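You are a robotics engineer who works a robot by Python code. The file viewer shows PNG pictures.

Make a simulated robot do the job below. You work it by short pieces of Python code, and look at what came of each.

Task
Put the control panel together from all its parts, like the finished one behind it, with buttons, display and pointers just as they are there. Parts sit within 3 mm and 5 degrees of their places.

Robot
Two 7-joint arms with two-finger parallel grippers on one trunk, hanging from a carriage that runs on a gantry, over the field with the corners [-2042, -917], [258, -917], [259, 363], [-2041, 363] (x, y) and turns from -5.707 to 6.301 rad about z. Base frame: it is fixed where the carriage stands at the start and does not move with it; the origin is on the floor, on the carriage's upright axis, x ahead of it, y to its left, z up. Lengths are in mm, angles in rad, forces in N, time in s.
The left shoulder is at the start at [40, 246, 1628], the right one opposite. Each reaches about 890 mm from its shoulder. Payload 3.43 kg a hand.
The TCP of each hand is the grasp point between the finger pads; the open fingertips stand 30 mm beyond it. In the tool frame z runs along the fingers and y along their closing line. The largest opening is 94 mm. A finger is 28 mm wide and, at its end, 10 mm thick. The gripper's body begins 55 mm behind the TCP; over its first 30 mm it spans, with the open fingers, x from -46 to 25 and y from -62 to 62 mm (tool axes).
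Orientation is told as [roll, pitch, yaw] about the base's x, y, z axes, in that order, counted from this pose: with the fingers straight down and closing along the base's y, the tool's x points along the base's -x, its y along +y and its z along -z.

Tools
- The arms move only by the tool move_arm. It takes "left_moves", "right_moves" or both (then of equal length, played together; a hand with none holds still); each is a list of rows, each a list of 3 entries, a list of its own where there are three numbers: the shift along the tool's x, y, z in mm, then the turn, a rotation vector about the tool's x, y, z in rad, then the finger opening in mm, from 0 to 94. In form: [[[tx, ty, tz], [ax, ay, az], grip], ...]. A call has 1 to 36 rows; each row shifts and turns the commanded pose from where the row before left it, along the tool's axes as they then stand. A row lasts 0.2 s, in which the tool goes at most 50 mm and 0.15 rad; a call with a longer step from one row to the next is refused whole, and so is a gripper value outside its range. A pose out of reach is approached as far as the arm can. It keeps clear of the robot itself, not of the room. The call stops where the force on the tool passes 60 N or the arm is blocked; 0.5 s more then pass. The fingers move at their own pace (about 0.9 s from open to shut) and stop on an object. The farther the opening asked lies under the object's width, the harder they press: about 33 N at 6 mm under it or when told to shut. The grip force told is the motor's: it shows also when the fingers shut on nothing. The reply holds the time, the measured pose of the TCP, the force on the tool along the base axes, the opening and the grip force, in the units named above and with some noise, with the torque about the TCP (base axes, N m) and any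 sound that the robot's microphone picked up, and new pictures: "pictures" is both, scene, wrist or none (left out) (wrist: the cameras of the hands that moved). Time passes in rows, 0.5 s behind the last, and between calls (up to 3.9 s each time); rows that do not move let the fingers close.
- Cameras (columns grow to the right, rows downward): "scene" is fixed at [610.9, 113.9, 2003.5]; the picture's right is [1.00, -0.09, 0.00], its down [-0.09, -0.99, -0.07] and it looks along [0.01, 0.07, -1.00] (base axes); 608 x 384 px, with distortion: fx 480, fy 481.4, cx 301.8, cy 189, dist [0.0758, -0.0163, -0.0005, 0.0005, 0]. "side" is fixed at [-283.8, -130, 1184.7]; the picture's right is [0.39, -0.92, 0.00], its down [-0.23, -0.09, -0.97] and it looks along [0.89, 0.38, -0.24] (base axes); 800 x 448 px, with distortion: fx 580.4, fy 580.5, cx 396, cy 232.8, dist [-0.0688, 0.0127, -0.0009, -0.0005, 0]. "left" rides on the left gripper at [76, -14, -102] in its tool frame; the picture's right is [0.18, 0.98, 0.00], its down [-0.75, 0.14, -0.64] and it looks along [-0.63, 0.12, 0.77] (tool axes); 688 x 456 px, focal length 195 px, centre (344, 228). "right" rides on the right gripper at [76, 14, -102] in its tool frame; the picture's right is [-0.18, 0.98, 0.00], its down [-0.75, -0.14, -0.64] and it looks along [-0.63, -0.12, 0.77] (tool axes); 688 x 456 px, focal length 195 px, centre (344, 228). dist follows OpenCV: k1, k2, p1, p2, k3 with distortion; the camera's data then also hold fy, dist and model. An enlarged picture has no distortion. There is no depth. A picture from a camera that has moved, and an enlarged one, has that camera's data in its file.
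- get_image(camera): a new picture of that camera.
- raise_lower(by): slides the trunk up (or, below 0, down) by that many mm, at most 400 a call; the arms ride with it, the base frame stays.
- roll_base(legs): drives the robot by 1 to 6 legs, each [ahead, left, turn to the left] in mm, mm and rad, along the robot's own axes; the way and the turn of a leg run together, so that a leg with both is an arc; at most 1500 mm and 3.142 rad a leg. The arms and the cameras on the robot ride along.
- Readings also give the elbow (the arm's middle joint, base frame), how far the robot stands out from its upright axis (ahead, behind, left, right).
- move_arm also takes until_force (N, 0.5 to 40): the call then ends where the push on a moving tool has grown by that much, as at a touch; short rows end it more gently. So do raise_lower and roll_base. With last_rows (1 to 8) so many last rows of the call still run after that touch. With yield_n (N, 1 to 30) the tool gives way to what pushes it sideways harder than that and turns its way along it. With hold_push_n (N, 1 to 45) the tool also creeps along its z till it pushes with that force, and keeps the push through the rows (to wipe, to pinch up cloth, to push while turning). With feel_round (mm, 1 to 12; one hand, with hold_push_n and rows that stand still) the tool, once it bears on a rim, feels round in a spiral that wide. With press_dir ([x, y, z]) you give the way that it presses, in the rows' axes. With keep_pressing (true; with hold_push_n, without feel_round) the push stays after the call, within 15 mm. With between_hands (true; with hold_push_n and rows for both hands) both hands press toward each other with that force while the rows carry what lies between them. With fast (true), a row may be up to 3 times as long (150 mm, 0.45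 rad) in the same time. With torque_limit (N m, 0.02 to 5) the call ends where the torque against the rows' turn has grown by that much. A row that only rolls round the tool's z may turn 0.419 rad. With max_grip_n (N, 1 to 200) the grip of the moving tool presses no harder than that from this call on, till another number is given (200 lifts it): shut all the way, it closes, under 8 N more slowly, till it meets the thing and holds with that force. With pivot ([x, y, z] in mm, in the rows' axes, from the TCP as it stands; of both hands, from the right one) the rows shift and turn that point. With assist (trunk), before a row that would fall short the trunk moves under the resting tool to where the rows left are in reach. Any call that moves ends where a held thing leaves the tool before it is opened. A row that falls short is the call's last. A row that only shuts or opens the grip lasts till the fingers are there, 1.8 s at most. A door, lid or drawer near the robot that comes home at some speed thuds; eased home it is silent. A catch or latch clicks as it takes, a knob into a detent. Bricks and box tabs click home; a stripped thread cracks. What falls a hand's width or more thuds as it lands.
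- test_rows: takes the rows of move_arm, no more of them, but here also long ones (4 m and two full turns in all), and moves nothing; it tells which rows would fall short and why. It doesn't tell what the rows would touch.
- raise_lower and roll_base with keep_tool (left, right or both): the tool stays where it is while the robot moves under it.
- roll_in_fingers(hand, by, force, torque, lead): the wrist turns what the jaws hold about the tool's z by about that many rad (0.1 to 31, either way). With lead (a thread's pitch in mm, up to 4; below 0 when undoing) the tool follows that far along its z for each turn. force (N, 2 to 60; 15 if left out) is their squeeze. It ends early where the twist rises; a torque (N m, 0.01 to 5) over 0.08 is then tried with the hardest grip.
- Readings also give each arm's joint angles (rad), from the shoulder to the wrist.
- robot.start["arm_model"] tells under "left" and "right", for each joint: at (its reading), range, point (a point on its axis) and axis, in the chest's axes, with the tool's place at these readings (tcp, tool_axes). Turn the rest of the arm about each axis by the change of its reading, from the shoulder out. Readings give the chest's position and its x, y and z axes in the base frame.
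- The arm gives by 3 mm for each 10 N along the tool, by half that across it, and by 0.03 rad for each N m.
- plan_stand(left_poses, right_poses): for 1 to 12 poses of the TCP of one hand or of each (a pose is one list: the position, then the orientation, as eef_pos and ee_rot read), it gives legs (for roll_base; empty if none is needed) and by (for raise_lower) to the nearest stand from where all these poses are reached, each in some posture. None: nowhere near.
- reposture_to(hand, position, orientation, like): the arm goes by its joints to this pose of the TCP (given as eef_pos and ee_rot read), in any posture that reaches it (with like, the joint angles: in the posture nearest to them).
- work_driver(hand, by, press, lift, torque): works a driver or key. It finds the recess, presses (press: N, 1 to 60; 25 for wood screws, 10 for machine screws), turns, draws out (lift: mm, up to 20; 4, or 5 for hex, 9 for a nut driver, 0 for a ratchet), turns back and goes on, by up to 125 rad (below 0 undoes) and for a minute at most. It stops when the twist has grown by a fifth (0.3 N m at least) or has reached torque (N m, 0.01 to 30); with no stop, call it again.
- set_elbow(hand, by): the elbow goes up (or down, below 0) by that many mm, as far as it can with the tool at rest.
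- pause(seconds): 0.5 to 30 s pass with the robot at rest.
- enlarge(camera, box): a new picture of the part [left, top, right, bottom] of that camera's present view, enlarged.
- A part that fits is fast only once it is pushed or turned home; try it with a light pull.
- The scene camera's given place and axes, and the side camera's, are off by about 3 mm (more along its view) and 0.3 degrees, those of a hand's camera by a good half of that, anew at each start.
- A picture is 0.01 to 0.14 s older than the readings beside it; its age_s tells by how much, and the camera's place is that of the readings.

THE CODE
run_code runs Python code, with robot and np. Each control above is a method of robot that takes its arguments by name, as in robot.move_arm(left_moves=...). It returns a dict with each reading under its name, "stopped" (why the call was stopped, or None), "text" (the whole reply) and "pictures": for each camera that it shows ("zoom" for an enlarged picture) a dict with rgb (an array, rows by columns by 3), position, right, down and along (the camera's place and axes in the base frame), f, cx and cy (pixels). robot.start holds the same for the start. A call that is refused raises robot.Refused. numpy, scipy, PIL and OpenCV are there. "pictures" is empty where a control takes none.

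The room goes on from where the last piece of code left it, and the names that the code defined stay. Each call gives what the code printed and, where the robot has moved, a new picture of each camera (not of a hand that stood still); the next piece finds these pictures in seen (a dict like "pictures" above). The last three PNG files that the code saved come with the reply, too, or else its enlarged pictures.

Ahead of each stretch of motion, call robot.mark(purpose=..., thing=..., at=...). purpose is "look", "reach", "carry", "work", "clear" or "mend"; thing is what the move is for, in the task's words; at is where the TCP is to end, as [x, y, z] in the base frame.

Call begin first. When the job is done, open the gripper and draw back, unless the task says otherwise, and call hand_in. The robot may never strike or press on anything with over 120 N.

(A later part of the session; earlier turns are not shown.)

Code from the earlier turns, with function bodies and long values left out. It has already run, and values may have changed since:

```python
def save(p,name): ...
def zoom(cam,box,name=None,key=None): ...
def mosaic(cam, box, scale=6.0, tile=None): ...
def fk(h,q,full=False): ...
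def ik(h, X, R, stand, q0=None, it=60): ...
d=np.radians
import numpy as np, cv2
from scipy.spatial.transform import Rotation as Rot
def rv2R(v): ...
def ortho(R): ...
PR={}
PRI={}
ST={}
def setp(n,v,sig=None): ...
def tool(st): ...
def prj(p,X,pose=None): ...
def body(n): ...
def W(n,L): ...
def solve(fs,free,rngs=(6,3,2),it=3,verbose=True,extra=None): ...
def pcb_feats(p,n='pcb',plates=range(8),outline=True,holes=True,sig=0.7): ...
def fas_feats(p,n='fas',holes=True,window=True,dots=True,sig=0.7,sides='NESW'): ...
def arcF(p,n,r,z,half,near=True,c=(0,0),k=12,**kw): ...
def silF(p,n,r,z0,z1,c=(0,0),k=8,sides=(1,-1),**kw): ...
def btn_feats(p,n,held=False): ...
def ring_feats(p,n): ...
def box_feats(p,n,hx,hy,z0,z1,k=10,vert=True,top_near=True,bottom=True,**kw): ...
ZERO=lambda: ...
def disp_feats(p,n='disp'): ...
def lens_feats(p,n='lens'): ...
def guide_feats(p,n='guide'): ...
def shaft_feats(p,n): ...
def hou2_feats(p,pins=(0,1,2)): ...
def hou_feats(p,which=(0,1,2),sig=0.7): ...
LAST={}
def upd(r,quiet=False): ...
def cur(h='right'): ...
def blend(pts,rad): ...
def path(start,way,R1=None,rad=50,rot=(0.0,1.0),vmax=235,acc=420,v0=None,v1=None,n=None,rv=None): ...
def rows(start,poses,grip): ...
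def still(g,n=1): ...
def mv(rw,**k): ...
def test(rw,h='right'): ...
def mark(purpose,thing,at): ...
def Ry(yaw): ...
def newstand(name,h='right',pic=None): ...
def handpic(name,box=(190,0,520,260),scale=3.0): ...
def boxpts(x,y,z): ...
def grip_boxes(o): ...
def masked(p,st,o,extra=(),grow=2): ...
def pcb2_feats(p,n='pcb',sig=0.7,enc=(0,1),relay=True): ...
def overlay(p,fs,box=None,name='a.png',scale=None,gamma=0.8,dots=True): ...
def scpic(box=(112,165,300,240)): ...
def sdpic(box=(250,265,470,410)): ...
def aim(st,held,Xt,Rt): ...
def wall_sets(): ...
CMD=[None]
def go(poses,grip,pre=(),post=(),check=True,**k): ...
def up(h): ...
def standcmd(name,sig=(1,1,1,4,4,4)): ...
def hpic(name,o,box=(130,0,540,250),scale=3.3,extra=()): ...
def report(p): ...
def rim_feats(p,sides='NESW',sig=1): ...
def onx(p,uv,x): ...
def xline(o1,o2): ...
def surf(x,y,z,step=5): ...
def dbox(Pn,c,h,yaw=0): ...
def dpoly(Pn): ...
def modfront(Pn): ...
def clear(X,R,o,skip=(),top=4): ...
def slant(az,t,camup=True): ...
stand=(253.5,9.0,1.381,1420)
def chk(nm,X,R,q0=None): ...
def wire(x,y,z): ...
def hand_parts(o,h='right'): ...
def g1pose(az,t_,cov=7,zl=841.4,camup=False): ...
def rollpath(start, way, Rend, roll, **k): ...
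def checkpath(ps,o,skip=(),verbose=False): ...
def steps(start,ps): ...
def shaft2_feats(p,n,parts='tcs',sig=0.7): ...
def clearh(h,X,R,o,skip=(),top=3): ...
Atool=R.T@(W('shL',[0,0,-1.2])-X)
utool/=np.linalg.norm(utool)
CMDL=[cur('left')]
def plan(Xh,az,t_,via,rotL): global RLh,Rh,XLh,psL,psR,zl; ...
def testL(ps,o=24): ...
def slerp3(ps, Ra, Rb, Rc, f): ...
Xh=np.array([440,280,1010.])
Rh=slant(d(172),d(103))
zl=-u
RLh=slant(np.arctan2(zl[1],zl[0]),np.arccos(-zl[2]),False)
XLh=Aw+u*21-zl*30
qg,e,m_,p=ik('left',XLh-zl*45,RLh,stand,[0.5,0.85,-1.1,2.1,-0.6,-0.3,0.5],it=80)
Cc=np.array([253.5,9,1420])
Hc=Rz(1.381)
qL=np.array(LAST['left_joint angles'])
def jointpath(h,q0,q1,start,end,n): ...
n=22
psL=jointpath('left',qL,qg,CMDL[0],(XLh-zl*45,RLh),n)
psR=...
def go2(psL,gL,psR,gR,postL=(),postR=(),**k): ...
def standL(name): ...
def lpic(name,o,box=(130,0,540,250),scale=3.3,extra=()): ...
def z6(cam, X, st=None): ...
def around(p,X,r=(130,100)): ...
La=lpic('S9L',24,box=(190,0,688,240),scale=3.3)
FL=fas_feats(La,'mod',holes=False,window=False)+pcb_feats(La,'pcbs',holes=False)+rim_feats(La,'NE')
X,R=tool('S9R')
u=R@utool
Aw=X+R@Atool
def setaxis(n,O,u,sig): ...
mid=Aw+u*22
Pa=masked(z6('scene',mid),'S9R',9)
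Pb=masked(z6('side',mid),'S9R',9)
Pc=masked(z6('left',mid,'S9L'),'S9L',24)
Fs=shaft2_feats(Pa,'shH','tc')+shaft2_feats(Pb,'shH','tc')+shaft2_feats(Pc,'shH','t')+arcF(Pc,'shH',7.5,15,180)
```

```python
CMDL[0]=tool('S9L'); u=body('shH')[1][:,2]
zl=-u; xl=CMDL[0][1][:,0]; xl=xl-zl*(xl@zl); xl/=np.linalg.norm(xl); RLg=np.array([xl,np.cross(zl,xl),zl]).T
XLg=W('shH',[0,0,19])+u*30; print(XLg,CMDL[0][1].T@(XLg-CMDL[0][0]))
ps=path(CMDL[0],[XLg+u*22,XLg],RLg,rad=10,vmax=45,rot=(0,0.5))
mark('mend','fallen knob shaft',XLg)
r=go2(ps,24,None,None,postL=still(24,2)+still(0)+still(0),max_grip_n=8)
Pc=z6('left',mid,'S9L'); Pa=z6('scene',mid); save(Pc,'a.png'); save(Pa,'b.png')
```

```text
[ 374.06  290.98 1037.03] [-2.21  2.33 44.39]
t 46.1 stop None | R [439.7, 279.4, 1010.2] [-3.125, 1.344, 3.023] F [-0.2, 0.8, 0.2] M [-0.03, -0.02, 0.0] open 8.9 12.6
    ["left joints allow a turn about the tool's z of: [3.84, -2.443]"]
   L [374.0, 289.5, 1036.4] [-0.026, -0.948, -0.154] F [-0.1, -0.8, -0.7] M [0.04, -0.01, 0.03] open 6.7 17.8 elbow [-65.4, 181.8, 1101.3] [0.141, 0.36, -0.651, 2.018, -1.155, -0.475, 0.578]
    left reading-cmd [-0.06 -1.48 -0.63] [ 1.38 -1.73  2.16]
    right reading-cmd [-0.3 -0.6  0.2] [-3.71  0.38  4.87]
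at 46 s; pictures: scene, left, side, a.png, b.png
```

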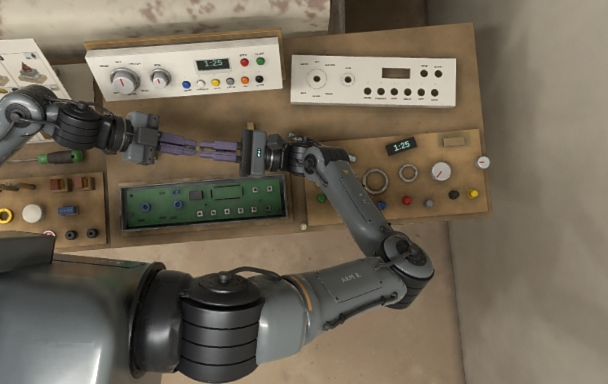

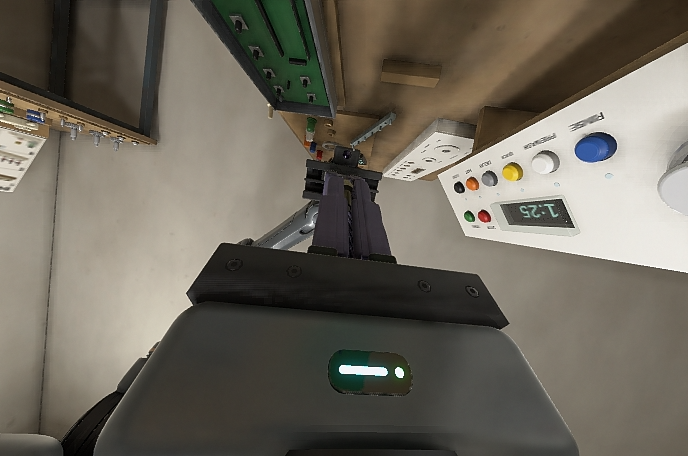

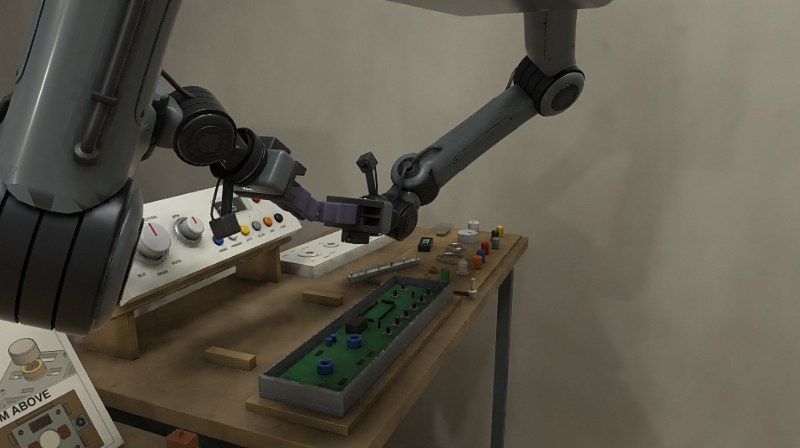

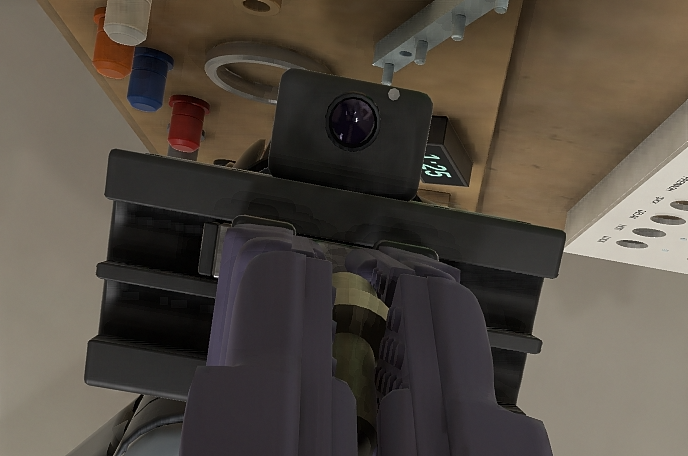

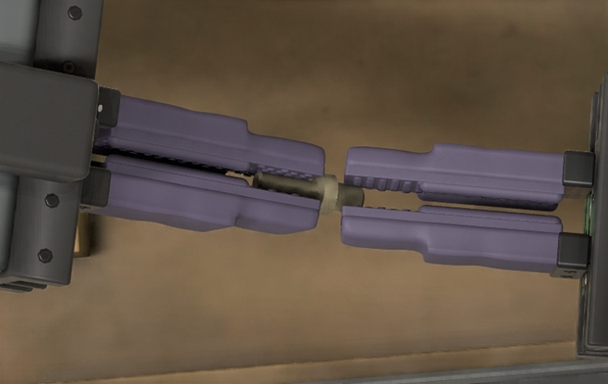

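```python
ENC=[(-135,0),(-60,0)]
HL=W('pcbs',[*ENC[0],1.45+17+49])
X,R=CMD[0]; XL_,RL_=CMDL[0]
G2=np.array([*PR['sh2'][:2],855.6+4+30]); 
def plan2(yawR,yawL,n=None):
    global psL,psR
    fR=lambda n=None:path(CMD[0],[X-R[:,2]*45+up(8),[600,160,1000],G2+up(75),G2+up(30)],Ry(d(yawR)),rad=[25,60,30],rot=(15,25),v0=(10,50),n=n)
    fL=lambda n=None:path(CMDL[0],[XL_-RL_[:,2]*35,[270,205,1030],HL+up(40),HL],Ry(d(yawL)),rad=[20,50,25],rot=(15,25),v0=(10,50),n=n)
    n=max(len(fR()),len(fL())); psR=fR(n); psL=fL(n)
    print(n,min([clearh('right',X,R,24,skip=['tray'],top=1)[0] for X,R in psR]),robot.test_rows(left_moves=rows(CMDL[0],psL,0),right_moves=rows(CMD[0],psR,24))['text'][:300])
    q=LAST['right_joint angles']
    for X_,R_ in psR[1::3]+[psR[-1]]:
        q,e,m_,p=ik('right',X_,R_,stand,q,it=20); print(q,round(e,1),p[3].round())
plan2(30,0)
```

```text
19 (18.1, 'fingers', 'housing') right hand would fall short: row 10, 11, 12, 13, 14, 15 (row 10: joint 3, 7 at its end (1 is at the shoulder); short by 16.0 mm and 0.122 rad; another posture of the arm reaches the last pose; with assist the robot looks for a place from which the rows are in reach)
[ 0.31  0.96 -1.19  1.57 -0.32  1.19 -2.78] 0.0 [ 774.   28. 1216.]
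[ 0.62  1.19 -1.52  1.72 -0.38  1.02 -2.9 ] 0.0 [ 818.   34. 1295.]
[ 0.95  1.35 -1.78  1.93 -0.58  0.68 -3.  ] 18.4 [ 836.   19. 1355.]
[ 1.08  1.48 -1.82  2.13 -0.78  0.26 -3.  ] 45.2 [ 841.  -11. 1384.]
[ 1.05  1.53 -1.81  2.33 -0.89 -0.23 -3.  ] 49.3 [ 841.  -27. 1391.]
[ 0.98  1.42 -1.99  2.34 -0.77 -0.7  -3.  ] 65.8 [ 839.   -4. 1366.]
[ 1.09  1.36 -2.18  2.28 -0.66 -0.7  -3.  ] 76.1 [ 837.   15. 1360.]
at 46 s; pictures: scene, side
```

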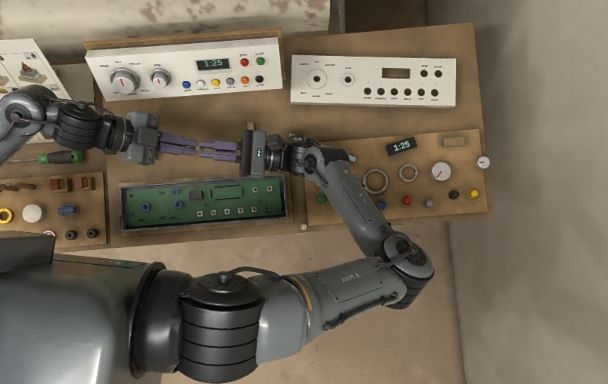

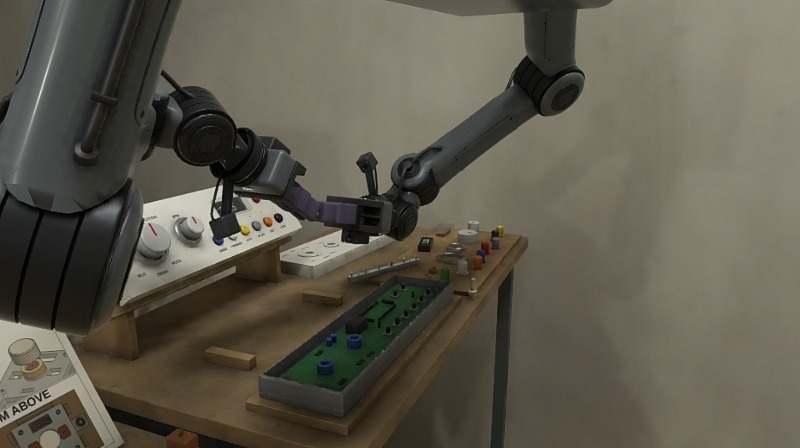

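```python
qR=np.array(LAST['right_joint angles']); print(qR)
for yaw in (120,150,180):
  for q0 in ([-0.6,0.2,0,2.2,0.3,-1.5,-1.5],[-0.4,0.6,-0.5,2.2,0.3,-1.5,-1.5]):
    q,e,m_,p=ik('right',G2+up(30),Ry(d(yaw)),stand,q0,it=80); print(yaw,q,round(e,1),round(m_,2),p[3].round())
qg,e,m_,p=ik('right',G2+up(60),Ry(d(150)),stand,[-0.4,0.6,-0.5,2.2,0.3,-1.5,-1.5],it=80)
X,R=CMD[0]
back=[(X-R[:,2]*a+up(a*0.2),R) for a in (3,12,28)]
qb=ik('right',*back[-1],stand,qR,it=11)[0]
psR=back+jointpath('right',qb,qg,back[-1],(G2+up(60),Ry(d(150))),24)+[(G2+up(h),Ry(d(150))) for h in (42,30)]
print(steps(CMD[0],psR))
for X_,R_ in psR: print(X_.round(),clearh('right',X_,R_,24,top=1),end='\n')
test(rows(CMD[0],psR,24))
```

```text
[ 0.23  0.9  -1.04  1.58 -0.52  1.13 -2.89]
120 [-0.68 -0.08  0.11  2.26  1.01 -1.58 -1.86] 0.0 0.25 [ 443. -180. 1138.]
120 [-0.68 -0.08  0.11  2.26  1.01 -1.58 -1.86] 0.0 0.25 [ 444. -180. 1138.]
150 [-0.69 -0.11  0.14  2.27  0.93 -1.57 -2.35] 0.0 0.24 [ 434. -179. 1140.]
150 [-0.69 -0.11  0.14  2.27  0.94 -1.58 -2.35] 0.0 0.25 [ 435. -179. 1140.]
180 [-0.7  -0.22  0.24  2.28  0.62 -1.55 -2.71] 0.0 0.18 [ 401. -172. 1146.]
180 [-0.7  -0.22  0.24  2.28  0.63 -1.55 -2.71] 0.0 0.18 [ 401. -172. 1146.]
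(np.float64(47.884643154147035), np.float64(0.24050914348523217))
[ 443.  280. 1010.] [(43.1, 'wrist', 'tray')]
[ 452.  278. 1010.] [(42.8, 'wrist', 'tray')]
[ 467.  276. 1009.] [(42.4, 'wrist', 'tray')]
[ 464.  278. 1009.] [(42.8, 'wrist', 'tray')]
[ 454.  284. 1007.] [(44.1, 'wrist', 'tray')]
[ 439.  295. 1005.] [(46.8, 'wrist', 'tray')]
[ 421.  311. 1003.] [(50.0, 'wrist', 'housing')]
[ 403.  334. 1005.] [(56.3, 'wrist', 'housing')]
[ 392.  359. 1008.] [(33.7, 'fingers', 'knobs')]
[ 389.  384. 1013.] [(21.4, 'fingers', 'knobs')]
[ 395.  407. 1019.] [(13.6, 'fingers', 'knobs')]
[ 409.  427. 1023.] [(-1.3, 'fingers', 'knobs')]
[ 430.  441. 1025.] [(-9.5, 'fingers', 'panel')]
[ 458.  448. 1024.] [(-15.1, 'fingers', 'panel')]
[ 489.  447. 1020.] [(-15.1, 'fingers', 'panel')]
[ 522.  437. 1012.] [(-8.8, 'fingers', 'panel')]
[ 554.  418. 1001.] [(-1.4, 'fingers', 'knobs')]
[584. 390. 989.] [(15.2, 'fingers', 'panel')]
[608. 355. 976.] [(35.1, 'fingers', 'panel')]
[626. 314. 963.] [(51.4, 'fingers', 'tray')]
[636. 268. 953.] [(41.2, 'fingers', 'tray')]
[638. 221. 946.] [(35.5, 'fingers', 'tray')]
[633. 177. 943.] [(35.2, 'fingers', 'tray')]
[625. 145. 944.] [(39.6, 'fingers', 'tray')]
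[618. 123. 947.] [(43.9, 'fingers', 'tray')]
[613. 110. 949.] [(46.5, 'fingers', 'tray')]
[612. 106. 950.] [(47.1, 'fingers', 'tray')]
[612. 106. 932.] [(29.1, 'fingers', 'tray')]
[612. 106. 920.] [(17.1, 'fingers', 'tray')]
test 29 rows: every row is in reach
at 46 s; pictures: scene, side
```

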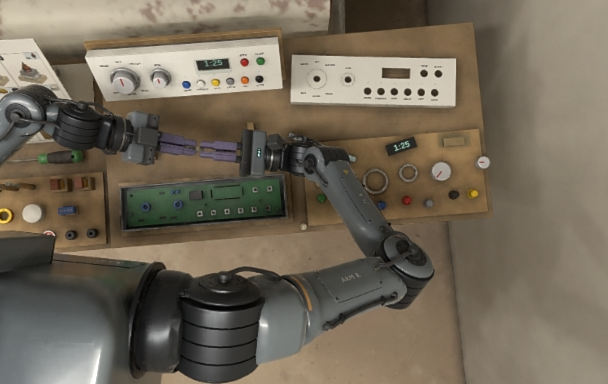

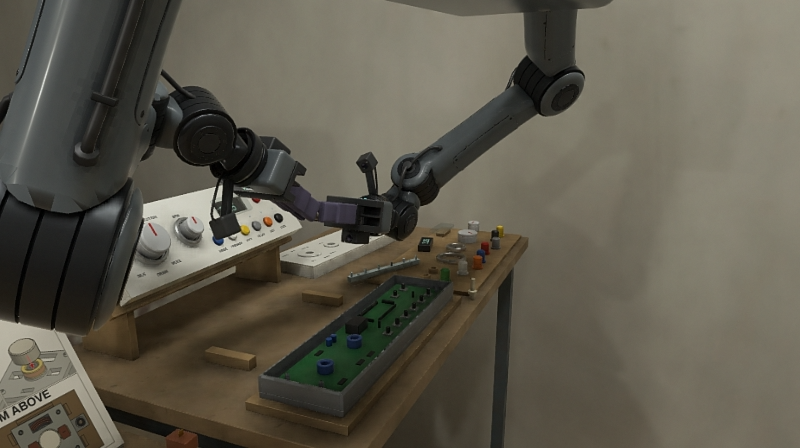

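```python
X,R=CMD[0]; XL_,RL_=CMDL[0]; n=33
psR=rollpath(CMD[0],[X-R[:,2]*50+up(10),[590,230,985],G2+up(80),G2+up(30)],Ry(d(150)),d(202),n=n,rad=[30,60,35],rot=(25,20),v0=(8,30),span=(0.07,0.93))
print(steps(CMD[0],psR),min([clearh('right',X_,R_,24,skip=['tray'],top=1)[0] for X_,R_ in psR]),min([clearh('right',X_,R_,24,top=1)[0] for X_,R_ in psR[:-4]]))
psL=path(CMDL[0],[XL_-RL_[:,2]*35,[270,205,1030],HL+up(40),HL],Ry(0),rad=[20,50,25],rot=(15,25),v0=(10,50),n=22); psL+=[psL[-1]]*(n-22)
print(robot.test_rows(left_moves=rows(CMDL[0],psL,0),right_moves=rows(CMD[0],psR,24))['text'][:400])
q=LAST['right_joint angles']
for X_,R_ in psR[1::3]+[psR[-1]]:
    q,e,m_,p=ik('right',X_,R_,stand,q,it=20); print(X_.round(),q,round(e,1),p[3].round())
```

```text
(np.float64(17.833052514922958), np.float64(0.16209362849908693)) (31.2, 'fingers', 'housing') (42.4, 'wrist', 'tray')
every row is in reach
[ 446.  279. 1010.] [ 0.3   0.94 -1.18  1.59 -0.32  1.16 -2.77] 0.0 [ 770.   30. 1211.]
[ 471.  275. 1009.] [ 0.32  0.98 -1.22  1.57 -0.28  1.21 -2.54] 0.0 [ 778.   28. 1222.]
[ 513.  263. 1003.] [ 0.33  1.11 -1.18  1.63 -0.43  1.1  -2.2 ] 0.0 [ 802.   14. 1258.]
[539. 252. 997.] [ 0.3   1.23 -1.1   1.73 -0.55  0.9  -1.82] 0.0 [ 817.   -3. 1289.]
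[564. 237. 991.] [ 0.25  1.33 -1.02  1.84 -0.62  0.68 -1.4 ] 0.0 [ 828.  -17. 1321.]
[583. 216. 985.] [ 0.21  1.43 -0.98  1.97 -0.64  0.44 -0.94] 0.0 [ 835.  -29. 1352.]
[595. 191. 980.] [ 0.18  1.51 -0.97  2.11 -0.66  0.18 -0.47] 0.0 [ 838.  -37. 1378.]
[602. 163. 977.] [ 0.16  1.55 -0.98  2.25 -0.71 -0.13  0.02] 0.0 [ 839.  -40. 1390.]
[607. 134. 973.] [ 0.15  1.52 -0.99  2.36 -0.84 -0.46  0.55] 0.0 [ 838.  -39. 1379.]
[611. 108. 950.] [ 0.11  1.44 -1.04  2.36 -0.9  -0.71  0.92] 0.0 [ 834.  -38. 1351.]
[612. 106. 922.] [ 0.08  1.39 -1.06  2.28 -0.83 -0.74  0.86] 0.0 [ 829.  -38. 1333.]
[612. 106. 920.] [ 0.08  1.38 -1.07  2.27 -0.82 -0.74  0.85] 0.0 [ 829.  -38. 1332.]
at 46 s; pictures: scene, side
```

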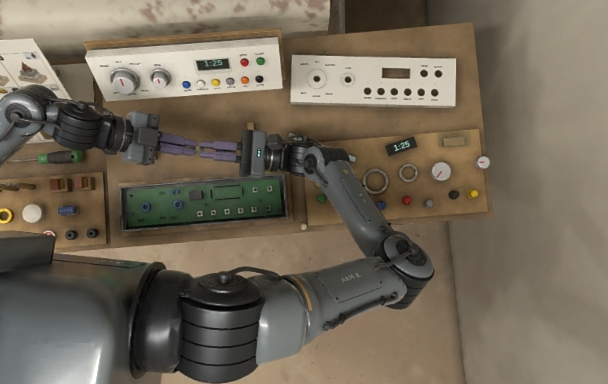

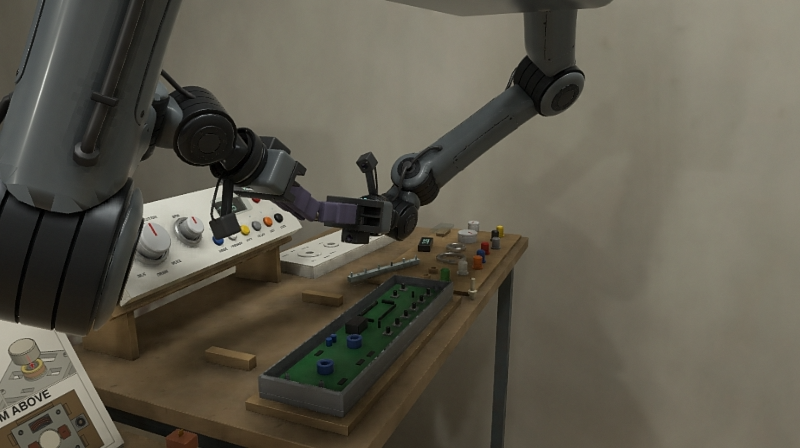

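```python
n=36
psR=rollpath(CMD[0],[X-R[:,2]*50+up(10),[590,230,985],G2+up(80),G2+up(30)],Ry(d(150)),d(202),n=n,rad=[30,60,35],rot=(25,20),v0=(8,30),span=(0.06,0.94))
psL=path(CMDL[0],[XL_-RL_[:,2]*35,[270,205,1030],HL+up(40),HL],Ry(0),rad=[20,50,25],rot=(15,25),v0=(10,50),n=26); psL+=[psL[-1]]*(n-26)
print(steps(CMD[0],psR),steps(CMDL[0],psL)); assert steps(CMD[0],psR)[1]<0.15
mark('mend','fallen knob shaft',HL)
r=go([],24,post=still(24),check=False)
assert r['right_opening']>20 and r['left_opening']>5
mark('carry','first knob shaft',HL-up(17))
r=go2(psL,0,psR,24,max_grip_n=14); print(r['right_elbow'],r['right_joint angles'])
```

```text
(np.float64(15.795483310111154), np.float64(0.14594858478245004)) (np.float64(14.81720304240986), np.float64(0.0661775921290583))
Traceback (most recent call last):
  File "code68", line 7, in <module>
    r=go([],24,post=still(24),check=False)
IndexError: list index out of range
at 46 s; pictures: none, as the robot has not moved
```

```python
def rows(start,poses,grip):
    X,R=start; out=[]
    if not poses: return out
    g=list(grip) if np.ndim(grip) else [grip]*len(poses)
    g=g+[g[-1]]*(len(poses)-len(g))
    for (X2,R2),gg in zip(poses,g):
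        out.append([[round(float(v),3) for v in R.T@(X2-X)],[round(float(v),5) for v in Rot.from_matrix(R.T@R2).as_rotvec()],float(gg)]); X,R=X2,R2
    return out
r=go([],24,post=still(24),check=False)
assert r['right_opening']>20 and r['left_opening']>5
mark('carry','first knob shaft',HL-up(17))
r=go2(psL,0,psR,24,max_grip_n=14); print(r['right_elbow'],r['right_joint angles'])
```

```text
t 46.9 stop None | R [439.7, 279.3, 1010.1] [-3.125, 1.344, 3.023] F [0.5, -0.3, -0.1] M [0.0, -0.01, -0.02] open 24.0 0.0
    ["right joints allow a turn about the tool's z of: [6.283, -1.222]"]
   rows 1 reading-cmd [-0.3 -0.7  0.1] [-3.71  0.38  4.87] elbow [760.3, 24.4, 1196.6] chest z 1419.3
t 54.4 stop None | R [612.1, 106.0, 920.4] [0.0, -0.001, 2.622] F [-0.1, 0.3, 0.6] M [0.02, 0.01, -0.02] open 24.0 0.1
    ["left joints allow a turn about the tool's z of: [5.411, -0.873]", "right joints allow a turn about the tool's z of: [2.094, -3.84]"]
   L [247.7, 181.9, 936.1] [0.0, -0.003, -0.006] F [0.0, -0.9, 1.0] M [-0.01, 0.0, -0.01] open 6.7 17.8 elbow [84.8, 403.8, 1290.2] [1.236, 0.063, -2.157, 2.11, -1.204, -0.595, 2.222]
    left reading-cmd [-0.12 -0.48  1.23] [-0.01 -3.   -6.  ]
    right reading-cmd [ 0.55 -0.4   0.8 ] [0.5  0.87 4.01]
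[826.4, -50.6, 1324.6] [-0.126, 1.361, -0.836, 2.276, -0.864, -0.747, 0.831]
at 54 s; pictures: scene, right, left, side
```

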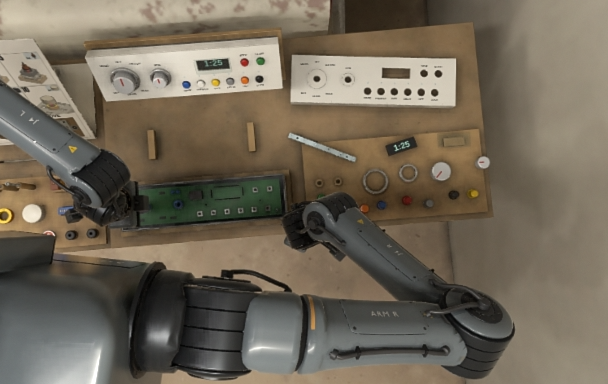

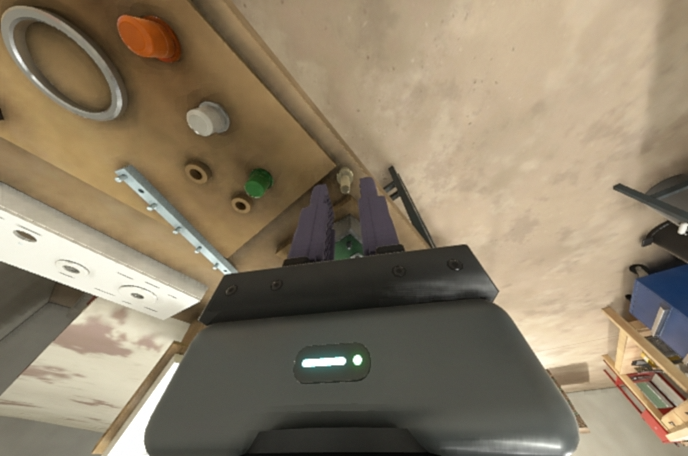

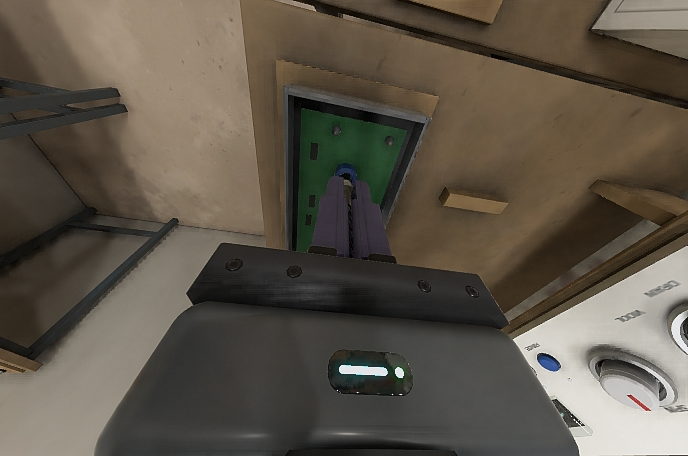

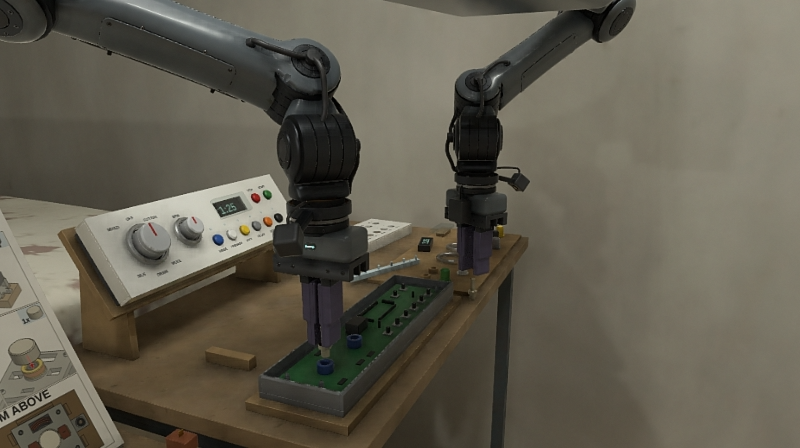

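```python
Lb=lpic('S10L',7,box=(250,70,470,260),scale=5)
FL=pcb_feats(Lb,'pcbs',holes=False,plates=())+pcb2_feats(Lb,'pcbs',relay=False,enc=(0,))+rim_feats(Lb,'NSW')
sd=solve(FL,['S10L'],rngs=(8,5,3,2),it=2); report(Lb)
X,R=tool('S10L'); O=X+R[:,2]*49
setp('shH',[*O,0,0,0],[2,2,2,0.001,50,50])
Pb=masked(z6('side',O),'S10L',7); Pc=masked(z6('left',O,'S10L'),'S10L',7); Pa=masked(z6('scene',O),'S10L',7)
Fs=shaft2_feats(Pb,'shH','cs')+arcF(Pc,'shH',7.5,10,45)+arcF(Pc,'shH',7.5,15,45)+arcF(Pb,'shH',7.5,10,60)+silF(Pb,'shH',4,16.5,18.5,k=3)
sd=solve(Fs,['shH'],rngs=(8,4,2),it=2)
print('stub end - socket',W('shH',[0,0,-1.2])-W('pcbs',[*ENC[0],11.45]),'in tool',R.T@(body('shH')[0]-X),R.T@body('shH')[1][:,2])
Fv=pcb2_feats(Pb,'pcbs',relay=False)
for p,nm in ((Pa,'a.png'),(Pb,'b.png'),(Pc,'c.png')): overlay(p,Fs+Fv,around(p,O,(150,130)),nm,scale=3,gamma=0.6)
```

```text
n 145 median |r| 0.61 prior 2.5
  S10L [ 0.17  0.31  0.39 -0.08 -3.88 -4.38] +- [0.07 0.12 0.09 1.69 1.29 0.48]
true [247.99 182.7  935.25] | cmd-true [-0.17 -0.31 -0.39] [0.1 3.9 4.4] | read-true [-0.29 -0.8   0.85] [ 0.1  0.9 -1.6] | cam-true [-0.29 -0.8   0.85] [ 0.1  0.9 -1.6]
n 34 median |r| 0.37 prior 5.2
  shH [247.38 181.52 886.49  -0.   -63.35  87.52] +- [ 0.26  0.15  0.11  0.    9.85 12.56]
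stub end - socket [-0.54 -0.94  6.43] in tool [ 0.79 -1.18 48.76] [-0.09  0.06 -0.99]
at 54 s; pictures: a.png, b.png, c.png
```

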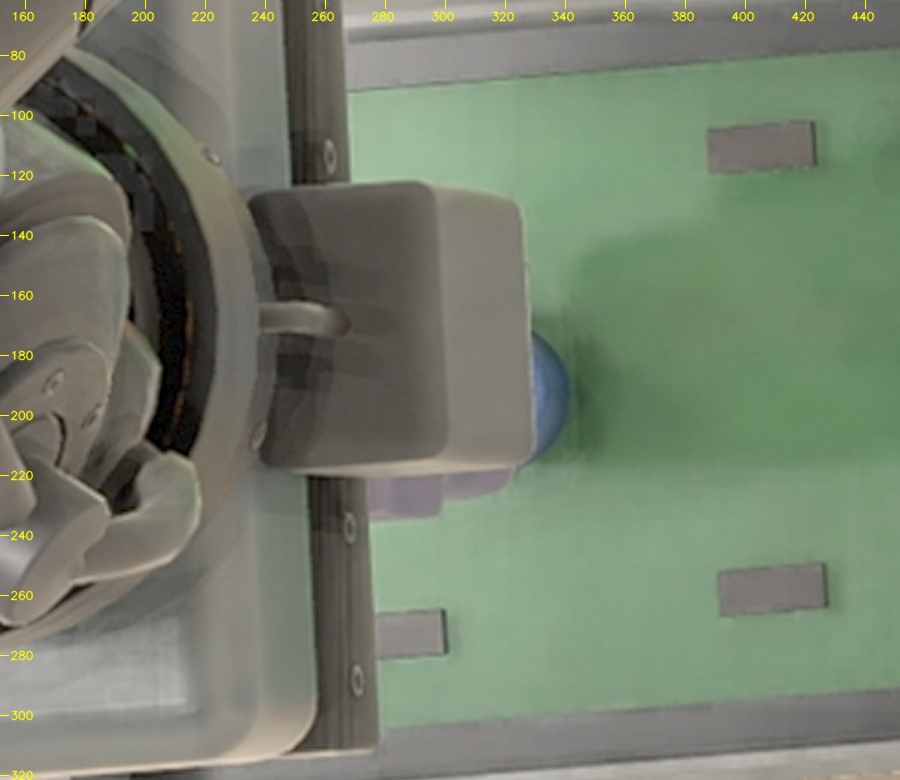

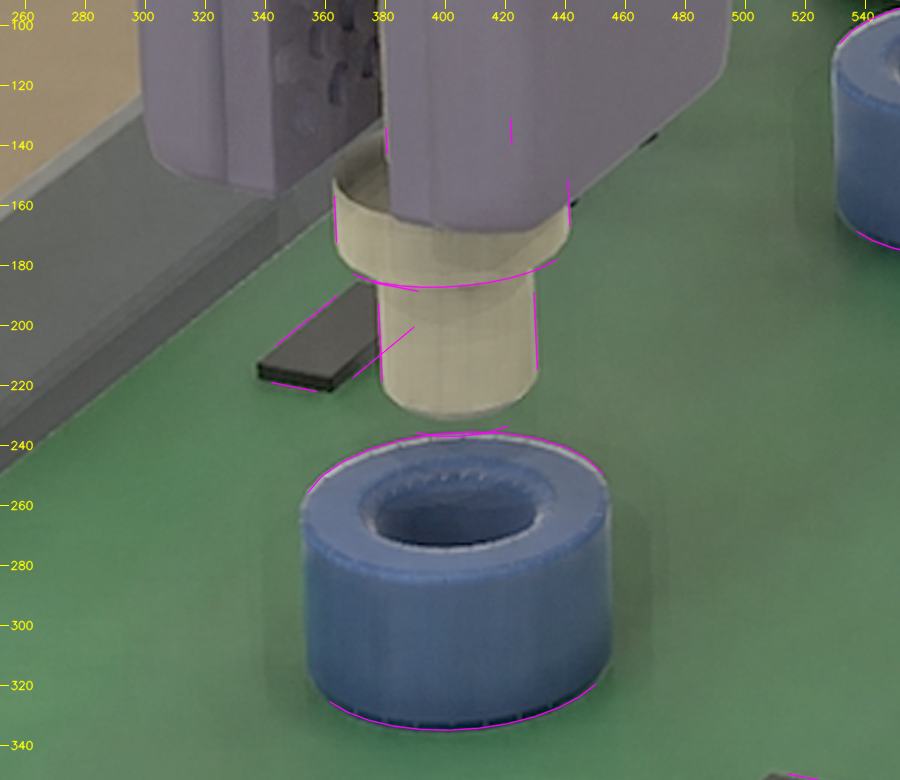

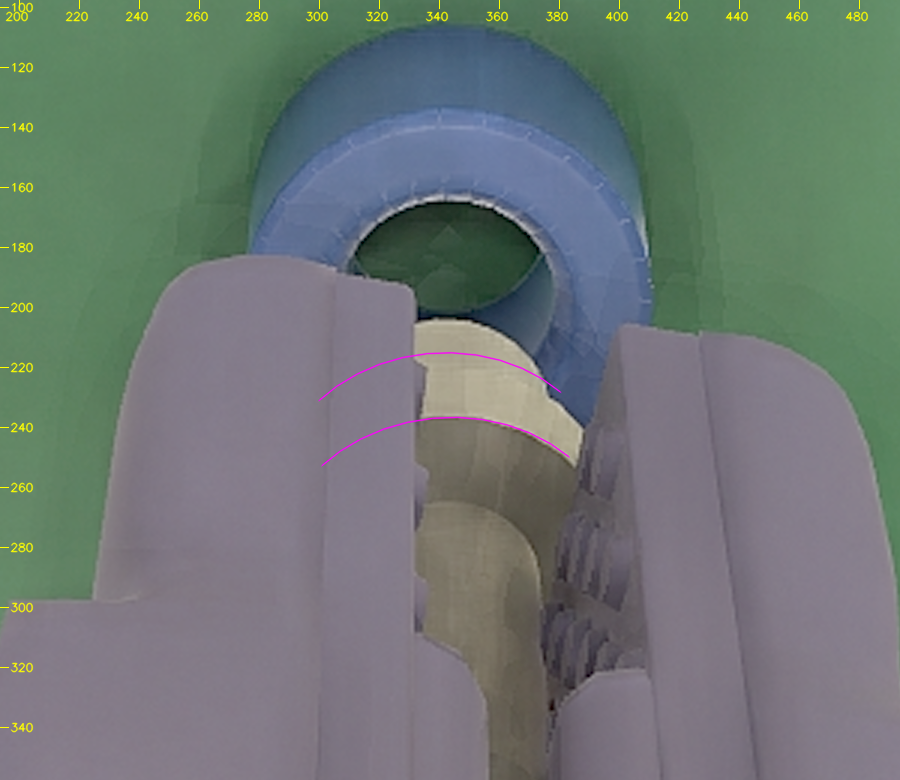

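```python
def held_shaft_feats(Pside,Phand,n='shH'):
    fs=silF(Pside,n,7.5,10.7,14.3,k=4,thr=2)+silF(Pside,n,4.9,1,7,k=6,thr=2)+arcF(Pside,n,4.9,-0.1,70,rng=3)+arcF(Pside,n,7.5,10,60,thr=1.5)+arcF(Pside,n,7.5,15,60,thr=1.5)
    if Phand is not None: fs+=arcF(Phand,n,7.5,15,45,k=16)+arcF(Phand,n,4.9,-0.1,60,k=16)+arcF(Phand,n,4,15,60,k=10,thr=1.5)
    return fs
setp('shH',[*O,0,0,0],[2,2,2,0.001,50,50]); PR['shH'][:3]=O+[-0.2,-0.7,0.6]
Fs=held_shaft_feats(Pb,Pc)
sd=solve(Fs,['shH'],rngs=(6,4,2),it=2)
print('stub end - socket',W('shH',[0,0,-1.2])-W('pcbs',[*ENC[0],11.45]),'in tool',R.T@(body('shH')[0]-X),R.T@body('shH')[1][:,2])
for p,nm in ((Pb,'b.png'),(Pc,'c.png')): overlay(p,Fs+Fv,around(p,O,(100,90)),nm,scale=4,gamma=0.6)
```

```text
n 51 median |r| 0.46 prior 0.5
  shH [249.2  182.5  886.78  -0.   -12.27 -15.8 ] +- [0.08 0.08 0.06 0.   7.56 4.1 ]
stub end - socket [1.4  0.11 6.72] in tool [-1.03 -0.18 48.47] [ 0.01  0.01 -1.  ]
at 54 s; pictures: b.png, c.png
```

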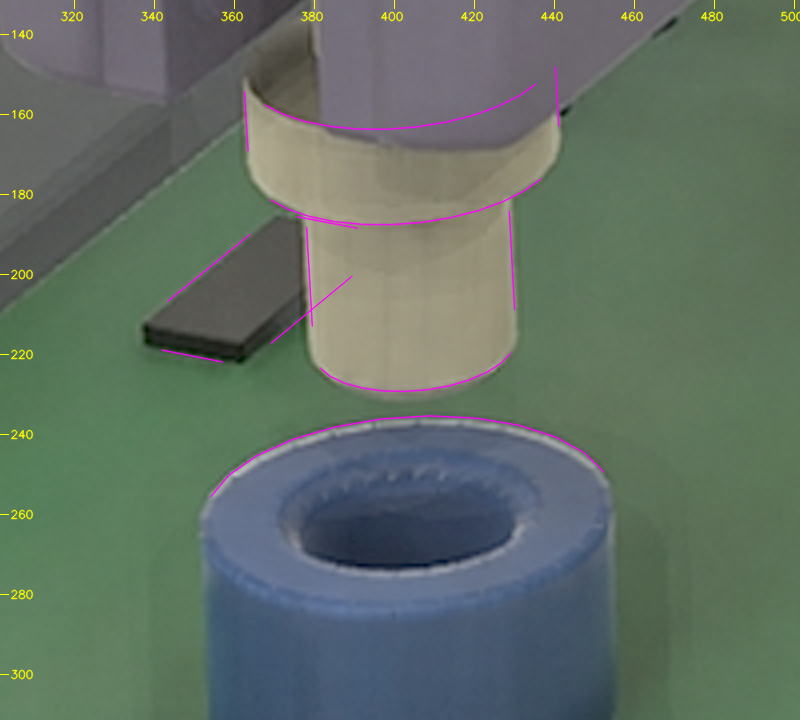

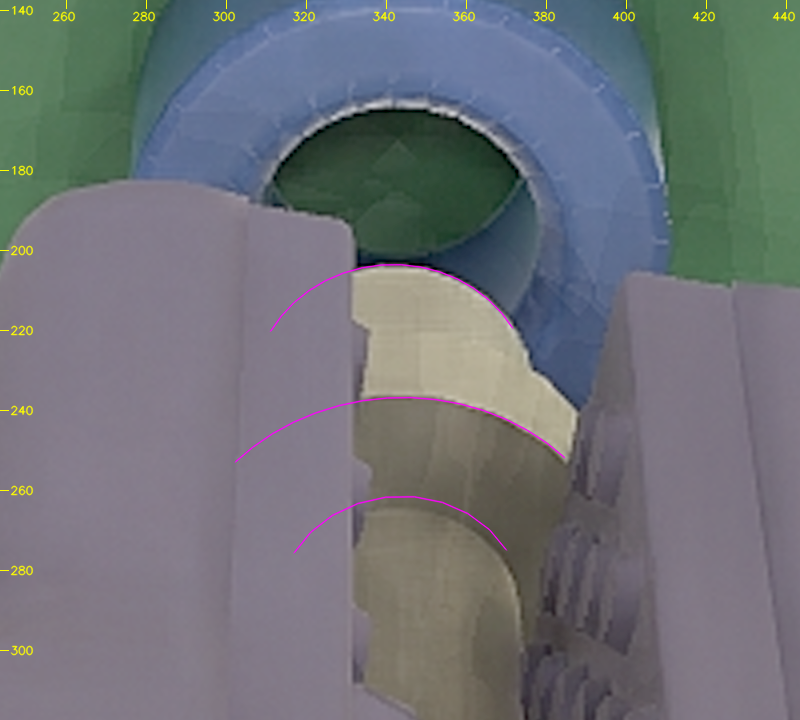

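```python
CMDL[0]=tool('S10L'); PR['shH'][4:]*=0.5
Xt,Rt=aim('S10L','shH',W('pcbs',[*ENC[0],1.45]),np.eye(3)); print(Xt-CMDL[0][0])
ps=[(Xt+up(h),Rt) for h in (15.5,12.5,9.5,6,3,0.5,-1.5,-3,-4.5)]
r=go2(ps,0,None,None,until_force=22); print([l for l in r['text'].split('\n') if 'sound' in l or 'heard' in l])
Pb=z6('side',O); overlay(Pb,[],around(Pb,O,(130,110)),'a.png',scale=3,gamma=0.6)
```

```text
[ -1.    -0.42 -17.91]
t 56.4 stop None | R [612.0, 106.4, 920.5] [0.001, 0.002, 2.623] F [0.8, 0.5, 0.4] M [0.01, -0.04, -0.02] open 24.0 0.0
    ["left joints allow a turn about the tool's z of: [5.411, -0.873]"]
   L [247.8, 182.1, 915.4] [-0.001, 0.006, -0.005] F [0.6, -0.7, 13.4] M [0.0, 0.02, 0.03] open 6.7 17.7 elbow [83.0, 396.9, 1278.0] [1.199, 0.063, -2.182, 2.058, -1.173, -0.614, 2.169]
    left reading-cmd [ 0.81 -0.18  2.56] [-7.02  1.99 -0.56]
    right reading-cmd [ 0.45 -0.    0.9 ] [-1.86 -1.24  5.01]
[]
at 56 s; pictures: scene, left, side, a.png
```

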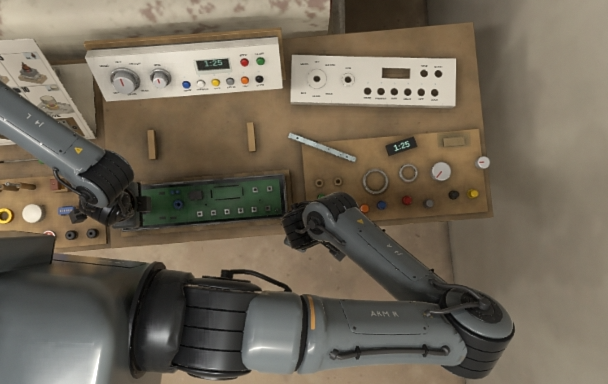

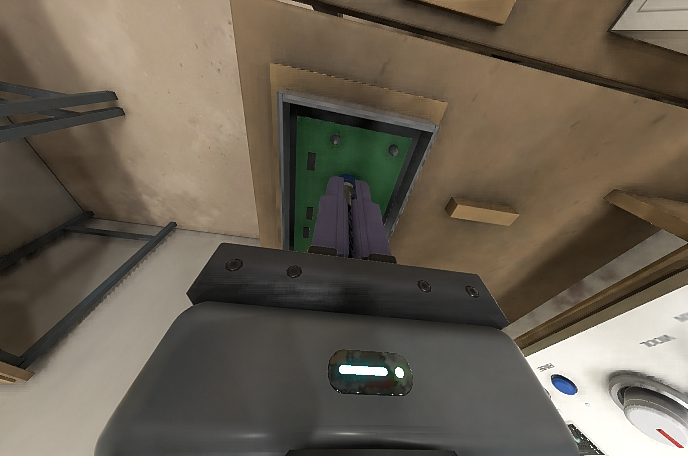

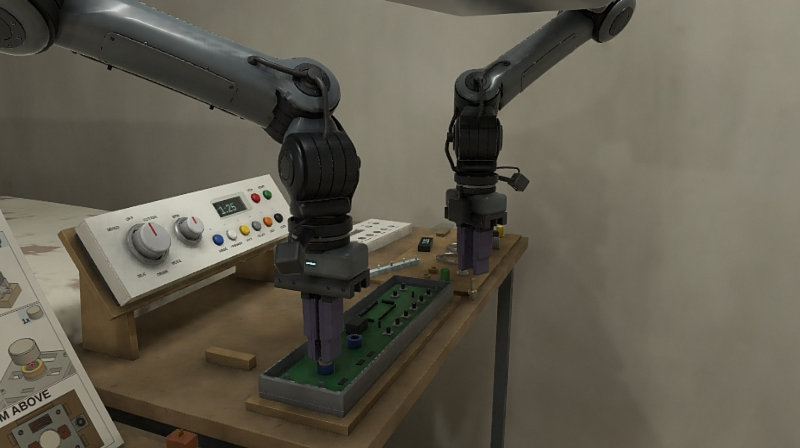

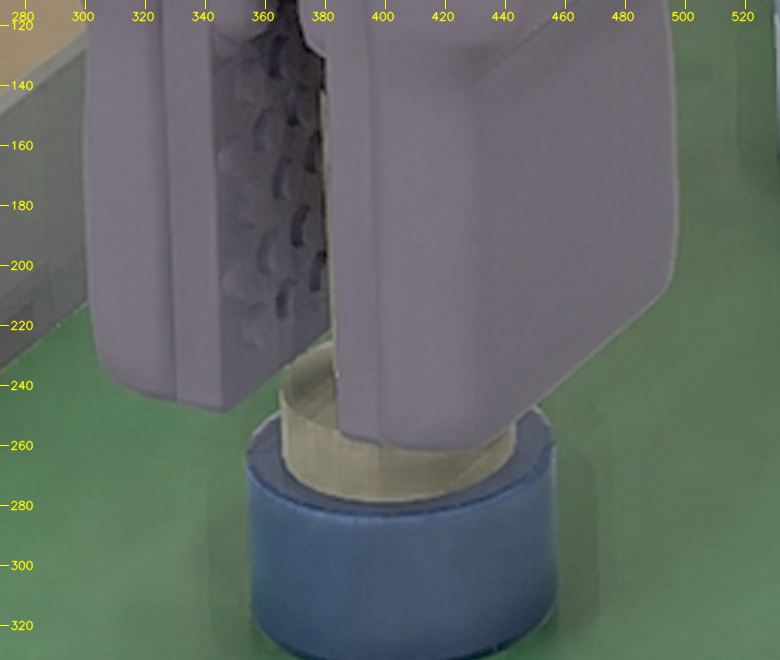

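```python
Rs=hpic('S11R',24,box=(0,0,420,300),scale=3.3)
Fr=guide_feats(Rs)+fas_feats(Rs,dots=False,window=False)+ring_feats(Rs,'ringB')+btn_feats(Rs,'white')+btn_feats(Rs,'orange')+btn_feats(Rs,'green')
sd=solve(Fr,['S11R'],rngs=(8,5,3,2),it=2); report(Rs)
Pd=masked(z6('right',PR['sh2'][:3]+up(20),'S11R'),'S11R',24)
Fs=silF(Pd,'sh2',4,18,34)+arcF(Pd,'sh2',7.5,10,60)+arcF(Pd,'sh2',3,36.9,45,near=False,k=5)
old=PR['sh2'].copy(); sd=solve(Fs,[('sh2',(0,1))],rngs=(6,3,2),it=2); print(PR['sh2']-old)
overlay(Rs,Fr,None,'a.png',scale=0.7); overlay(Pd,Fs,None,'b.png',scale=1.3)
```

```text
n 344 median |r| 0.43 prior 3.2
  S11R [-0.03 -0.38  0.17  1.11 -1.24  4.85] +- [0.04 0.04 0.09 0.27 0.36 0.21]
true [611.52 106.02 919.77] | cmd-true [ 0.03  0.38 -0.17] [-1.1  1.2 -4.9] | read-true [0.48 0.38 0.73] [-3.  -0.   0.1] | cam-true [1.87 1.16 0.63] [ 0.2  1.9 -0.2]
n 33 median |r| 0.27 prior 0.0
  sh2 [611.5  106.23 840.61  -0.  ] +- [0.03 0.03]
[-0.05 -0.17  0.    0.  ]
at 56 s; pictures: a.png, b.png
```

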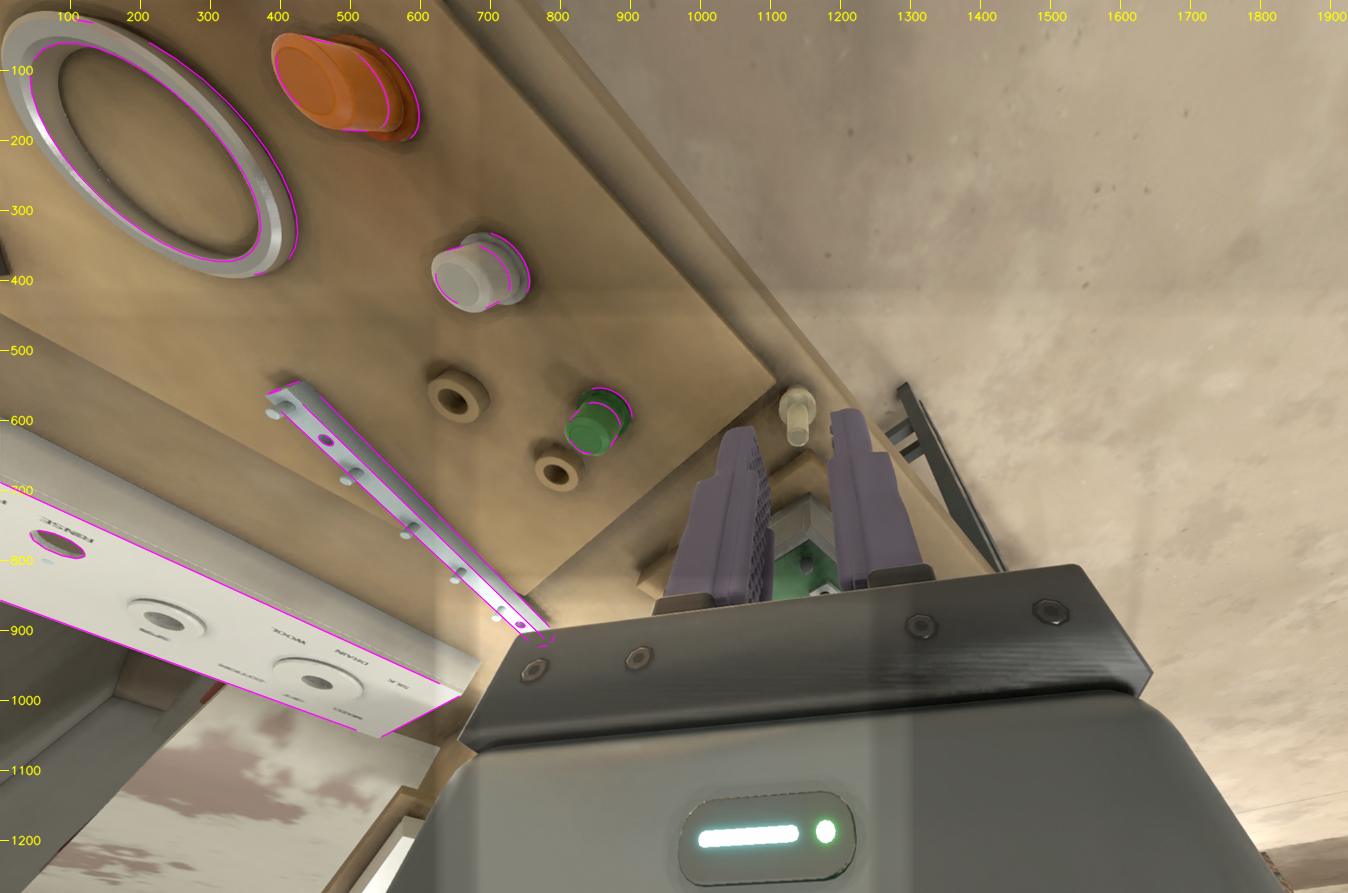

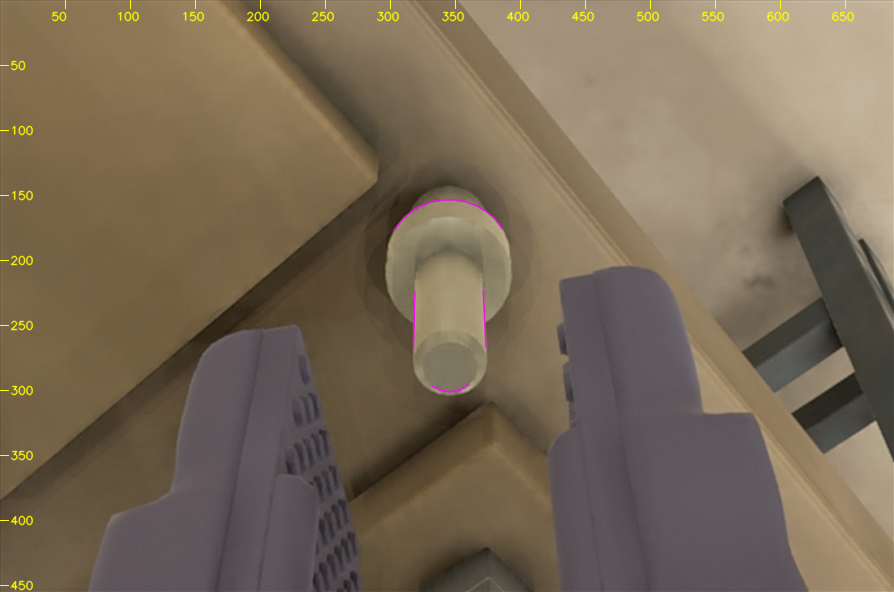

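```python
CMD[0]=(tool('S11R')[0],CMD[0][1]); G2=np.array([*PR['sh2'][:2],855.6+4+30])
XL_,RL_=CMDL[0]
psL=[(XL_+up(h),RL_) for h in (2.5,2.5,2.5,2.5,2.5,6,18,36,55,66)]; gL=[0,18]
psR=path(CMD[0],[G2],None,vmax=40,n=8); psR+=[psR[-1]]*2
mark('reach','second knob shaft',G2)
r=go2(psL,gL,psR,24)
r=go([],0,post=still(0)+still(0),check=False,max_grip_n=7)
Pb=z6('side',G2-up(30)); overlay(Pb,[],around(Pb,G2-up(30),(130,110)),'a.png',scale=3,gamma=0.6)
Pb=z6('side',O); overlay(Pb,[],around(Pb,O,(130,110)),'b.png',scale=3,gamma=0.6)
```

```text
t 58.9 stop None | R [611.0, 105.8, 890.4] [0.001, 0.002, 2.623] F [1.1, -0.3, -0.5] M [0.01, 0.02, -0.01] open 24.0 0.0
    ["left joints allow a turn about the tool's z of: [5.585, -0.524]", "right joints allow a turn about the tool's z of: [2.269, -3.665]"]
   L [247.0, 181.2, 979.3] [0.007, 0.011, -0.005] F [-0.5, 0.4, 1.1] M [-0.01, -0.04, -0.01] open 17.7 0.0 elbow [104.5, 415.0, 1329.8] [1.347, 0.009, -2.122, 2.218, -1.264, -0.503, 2.381]
    left reading-cmd [ 0.01 -1.08  0.46] [ 1.01  6.95 -0.61]
    right reading-cmd [-0.5  -0.43  0.8 ] [-1.86 -1.24  5.01]
t 60.8 stop None | R [611.2, 105.9, 890.5] [0.001, 0.002, 2.623] F [0.9, 0.3, 0.9] M [0.0, 0.01, -0.02] open 7.7 4.6
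    ["right joints allow a turn about the tool's z of: [2.269, -3.665]"]
   rows 2 reading-cmd [-0.3  -0.33  0.9 ] [-1.86 -1.24  5.01] elbow [820.2, -56.4, 1302.4] chest z 1421.2
at 61 s; pictures: scene, right, left, side, a.png, b.png
```

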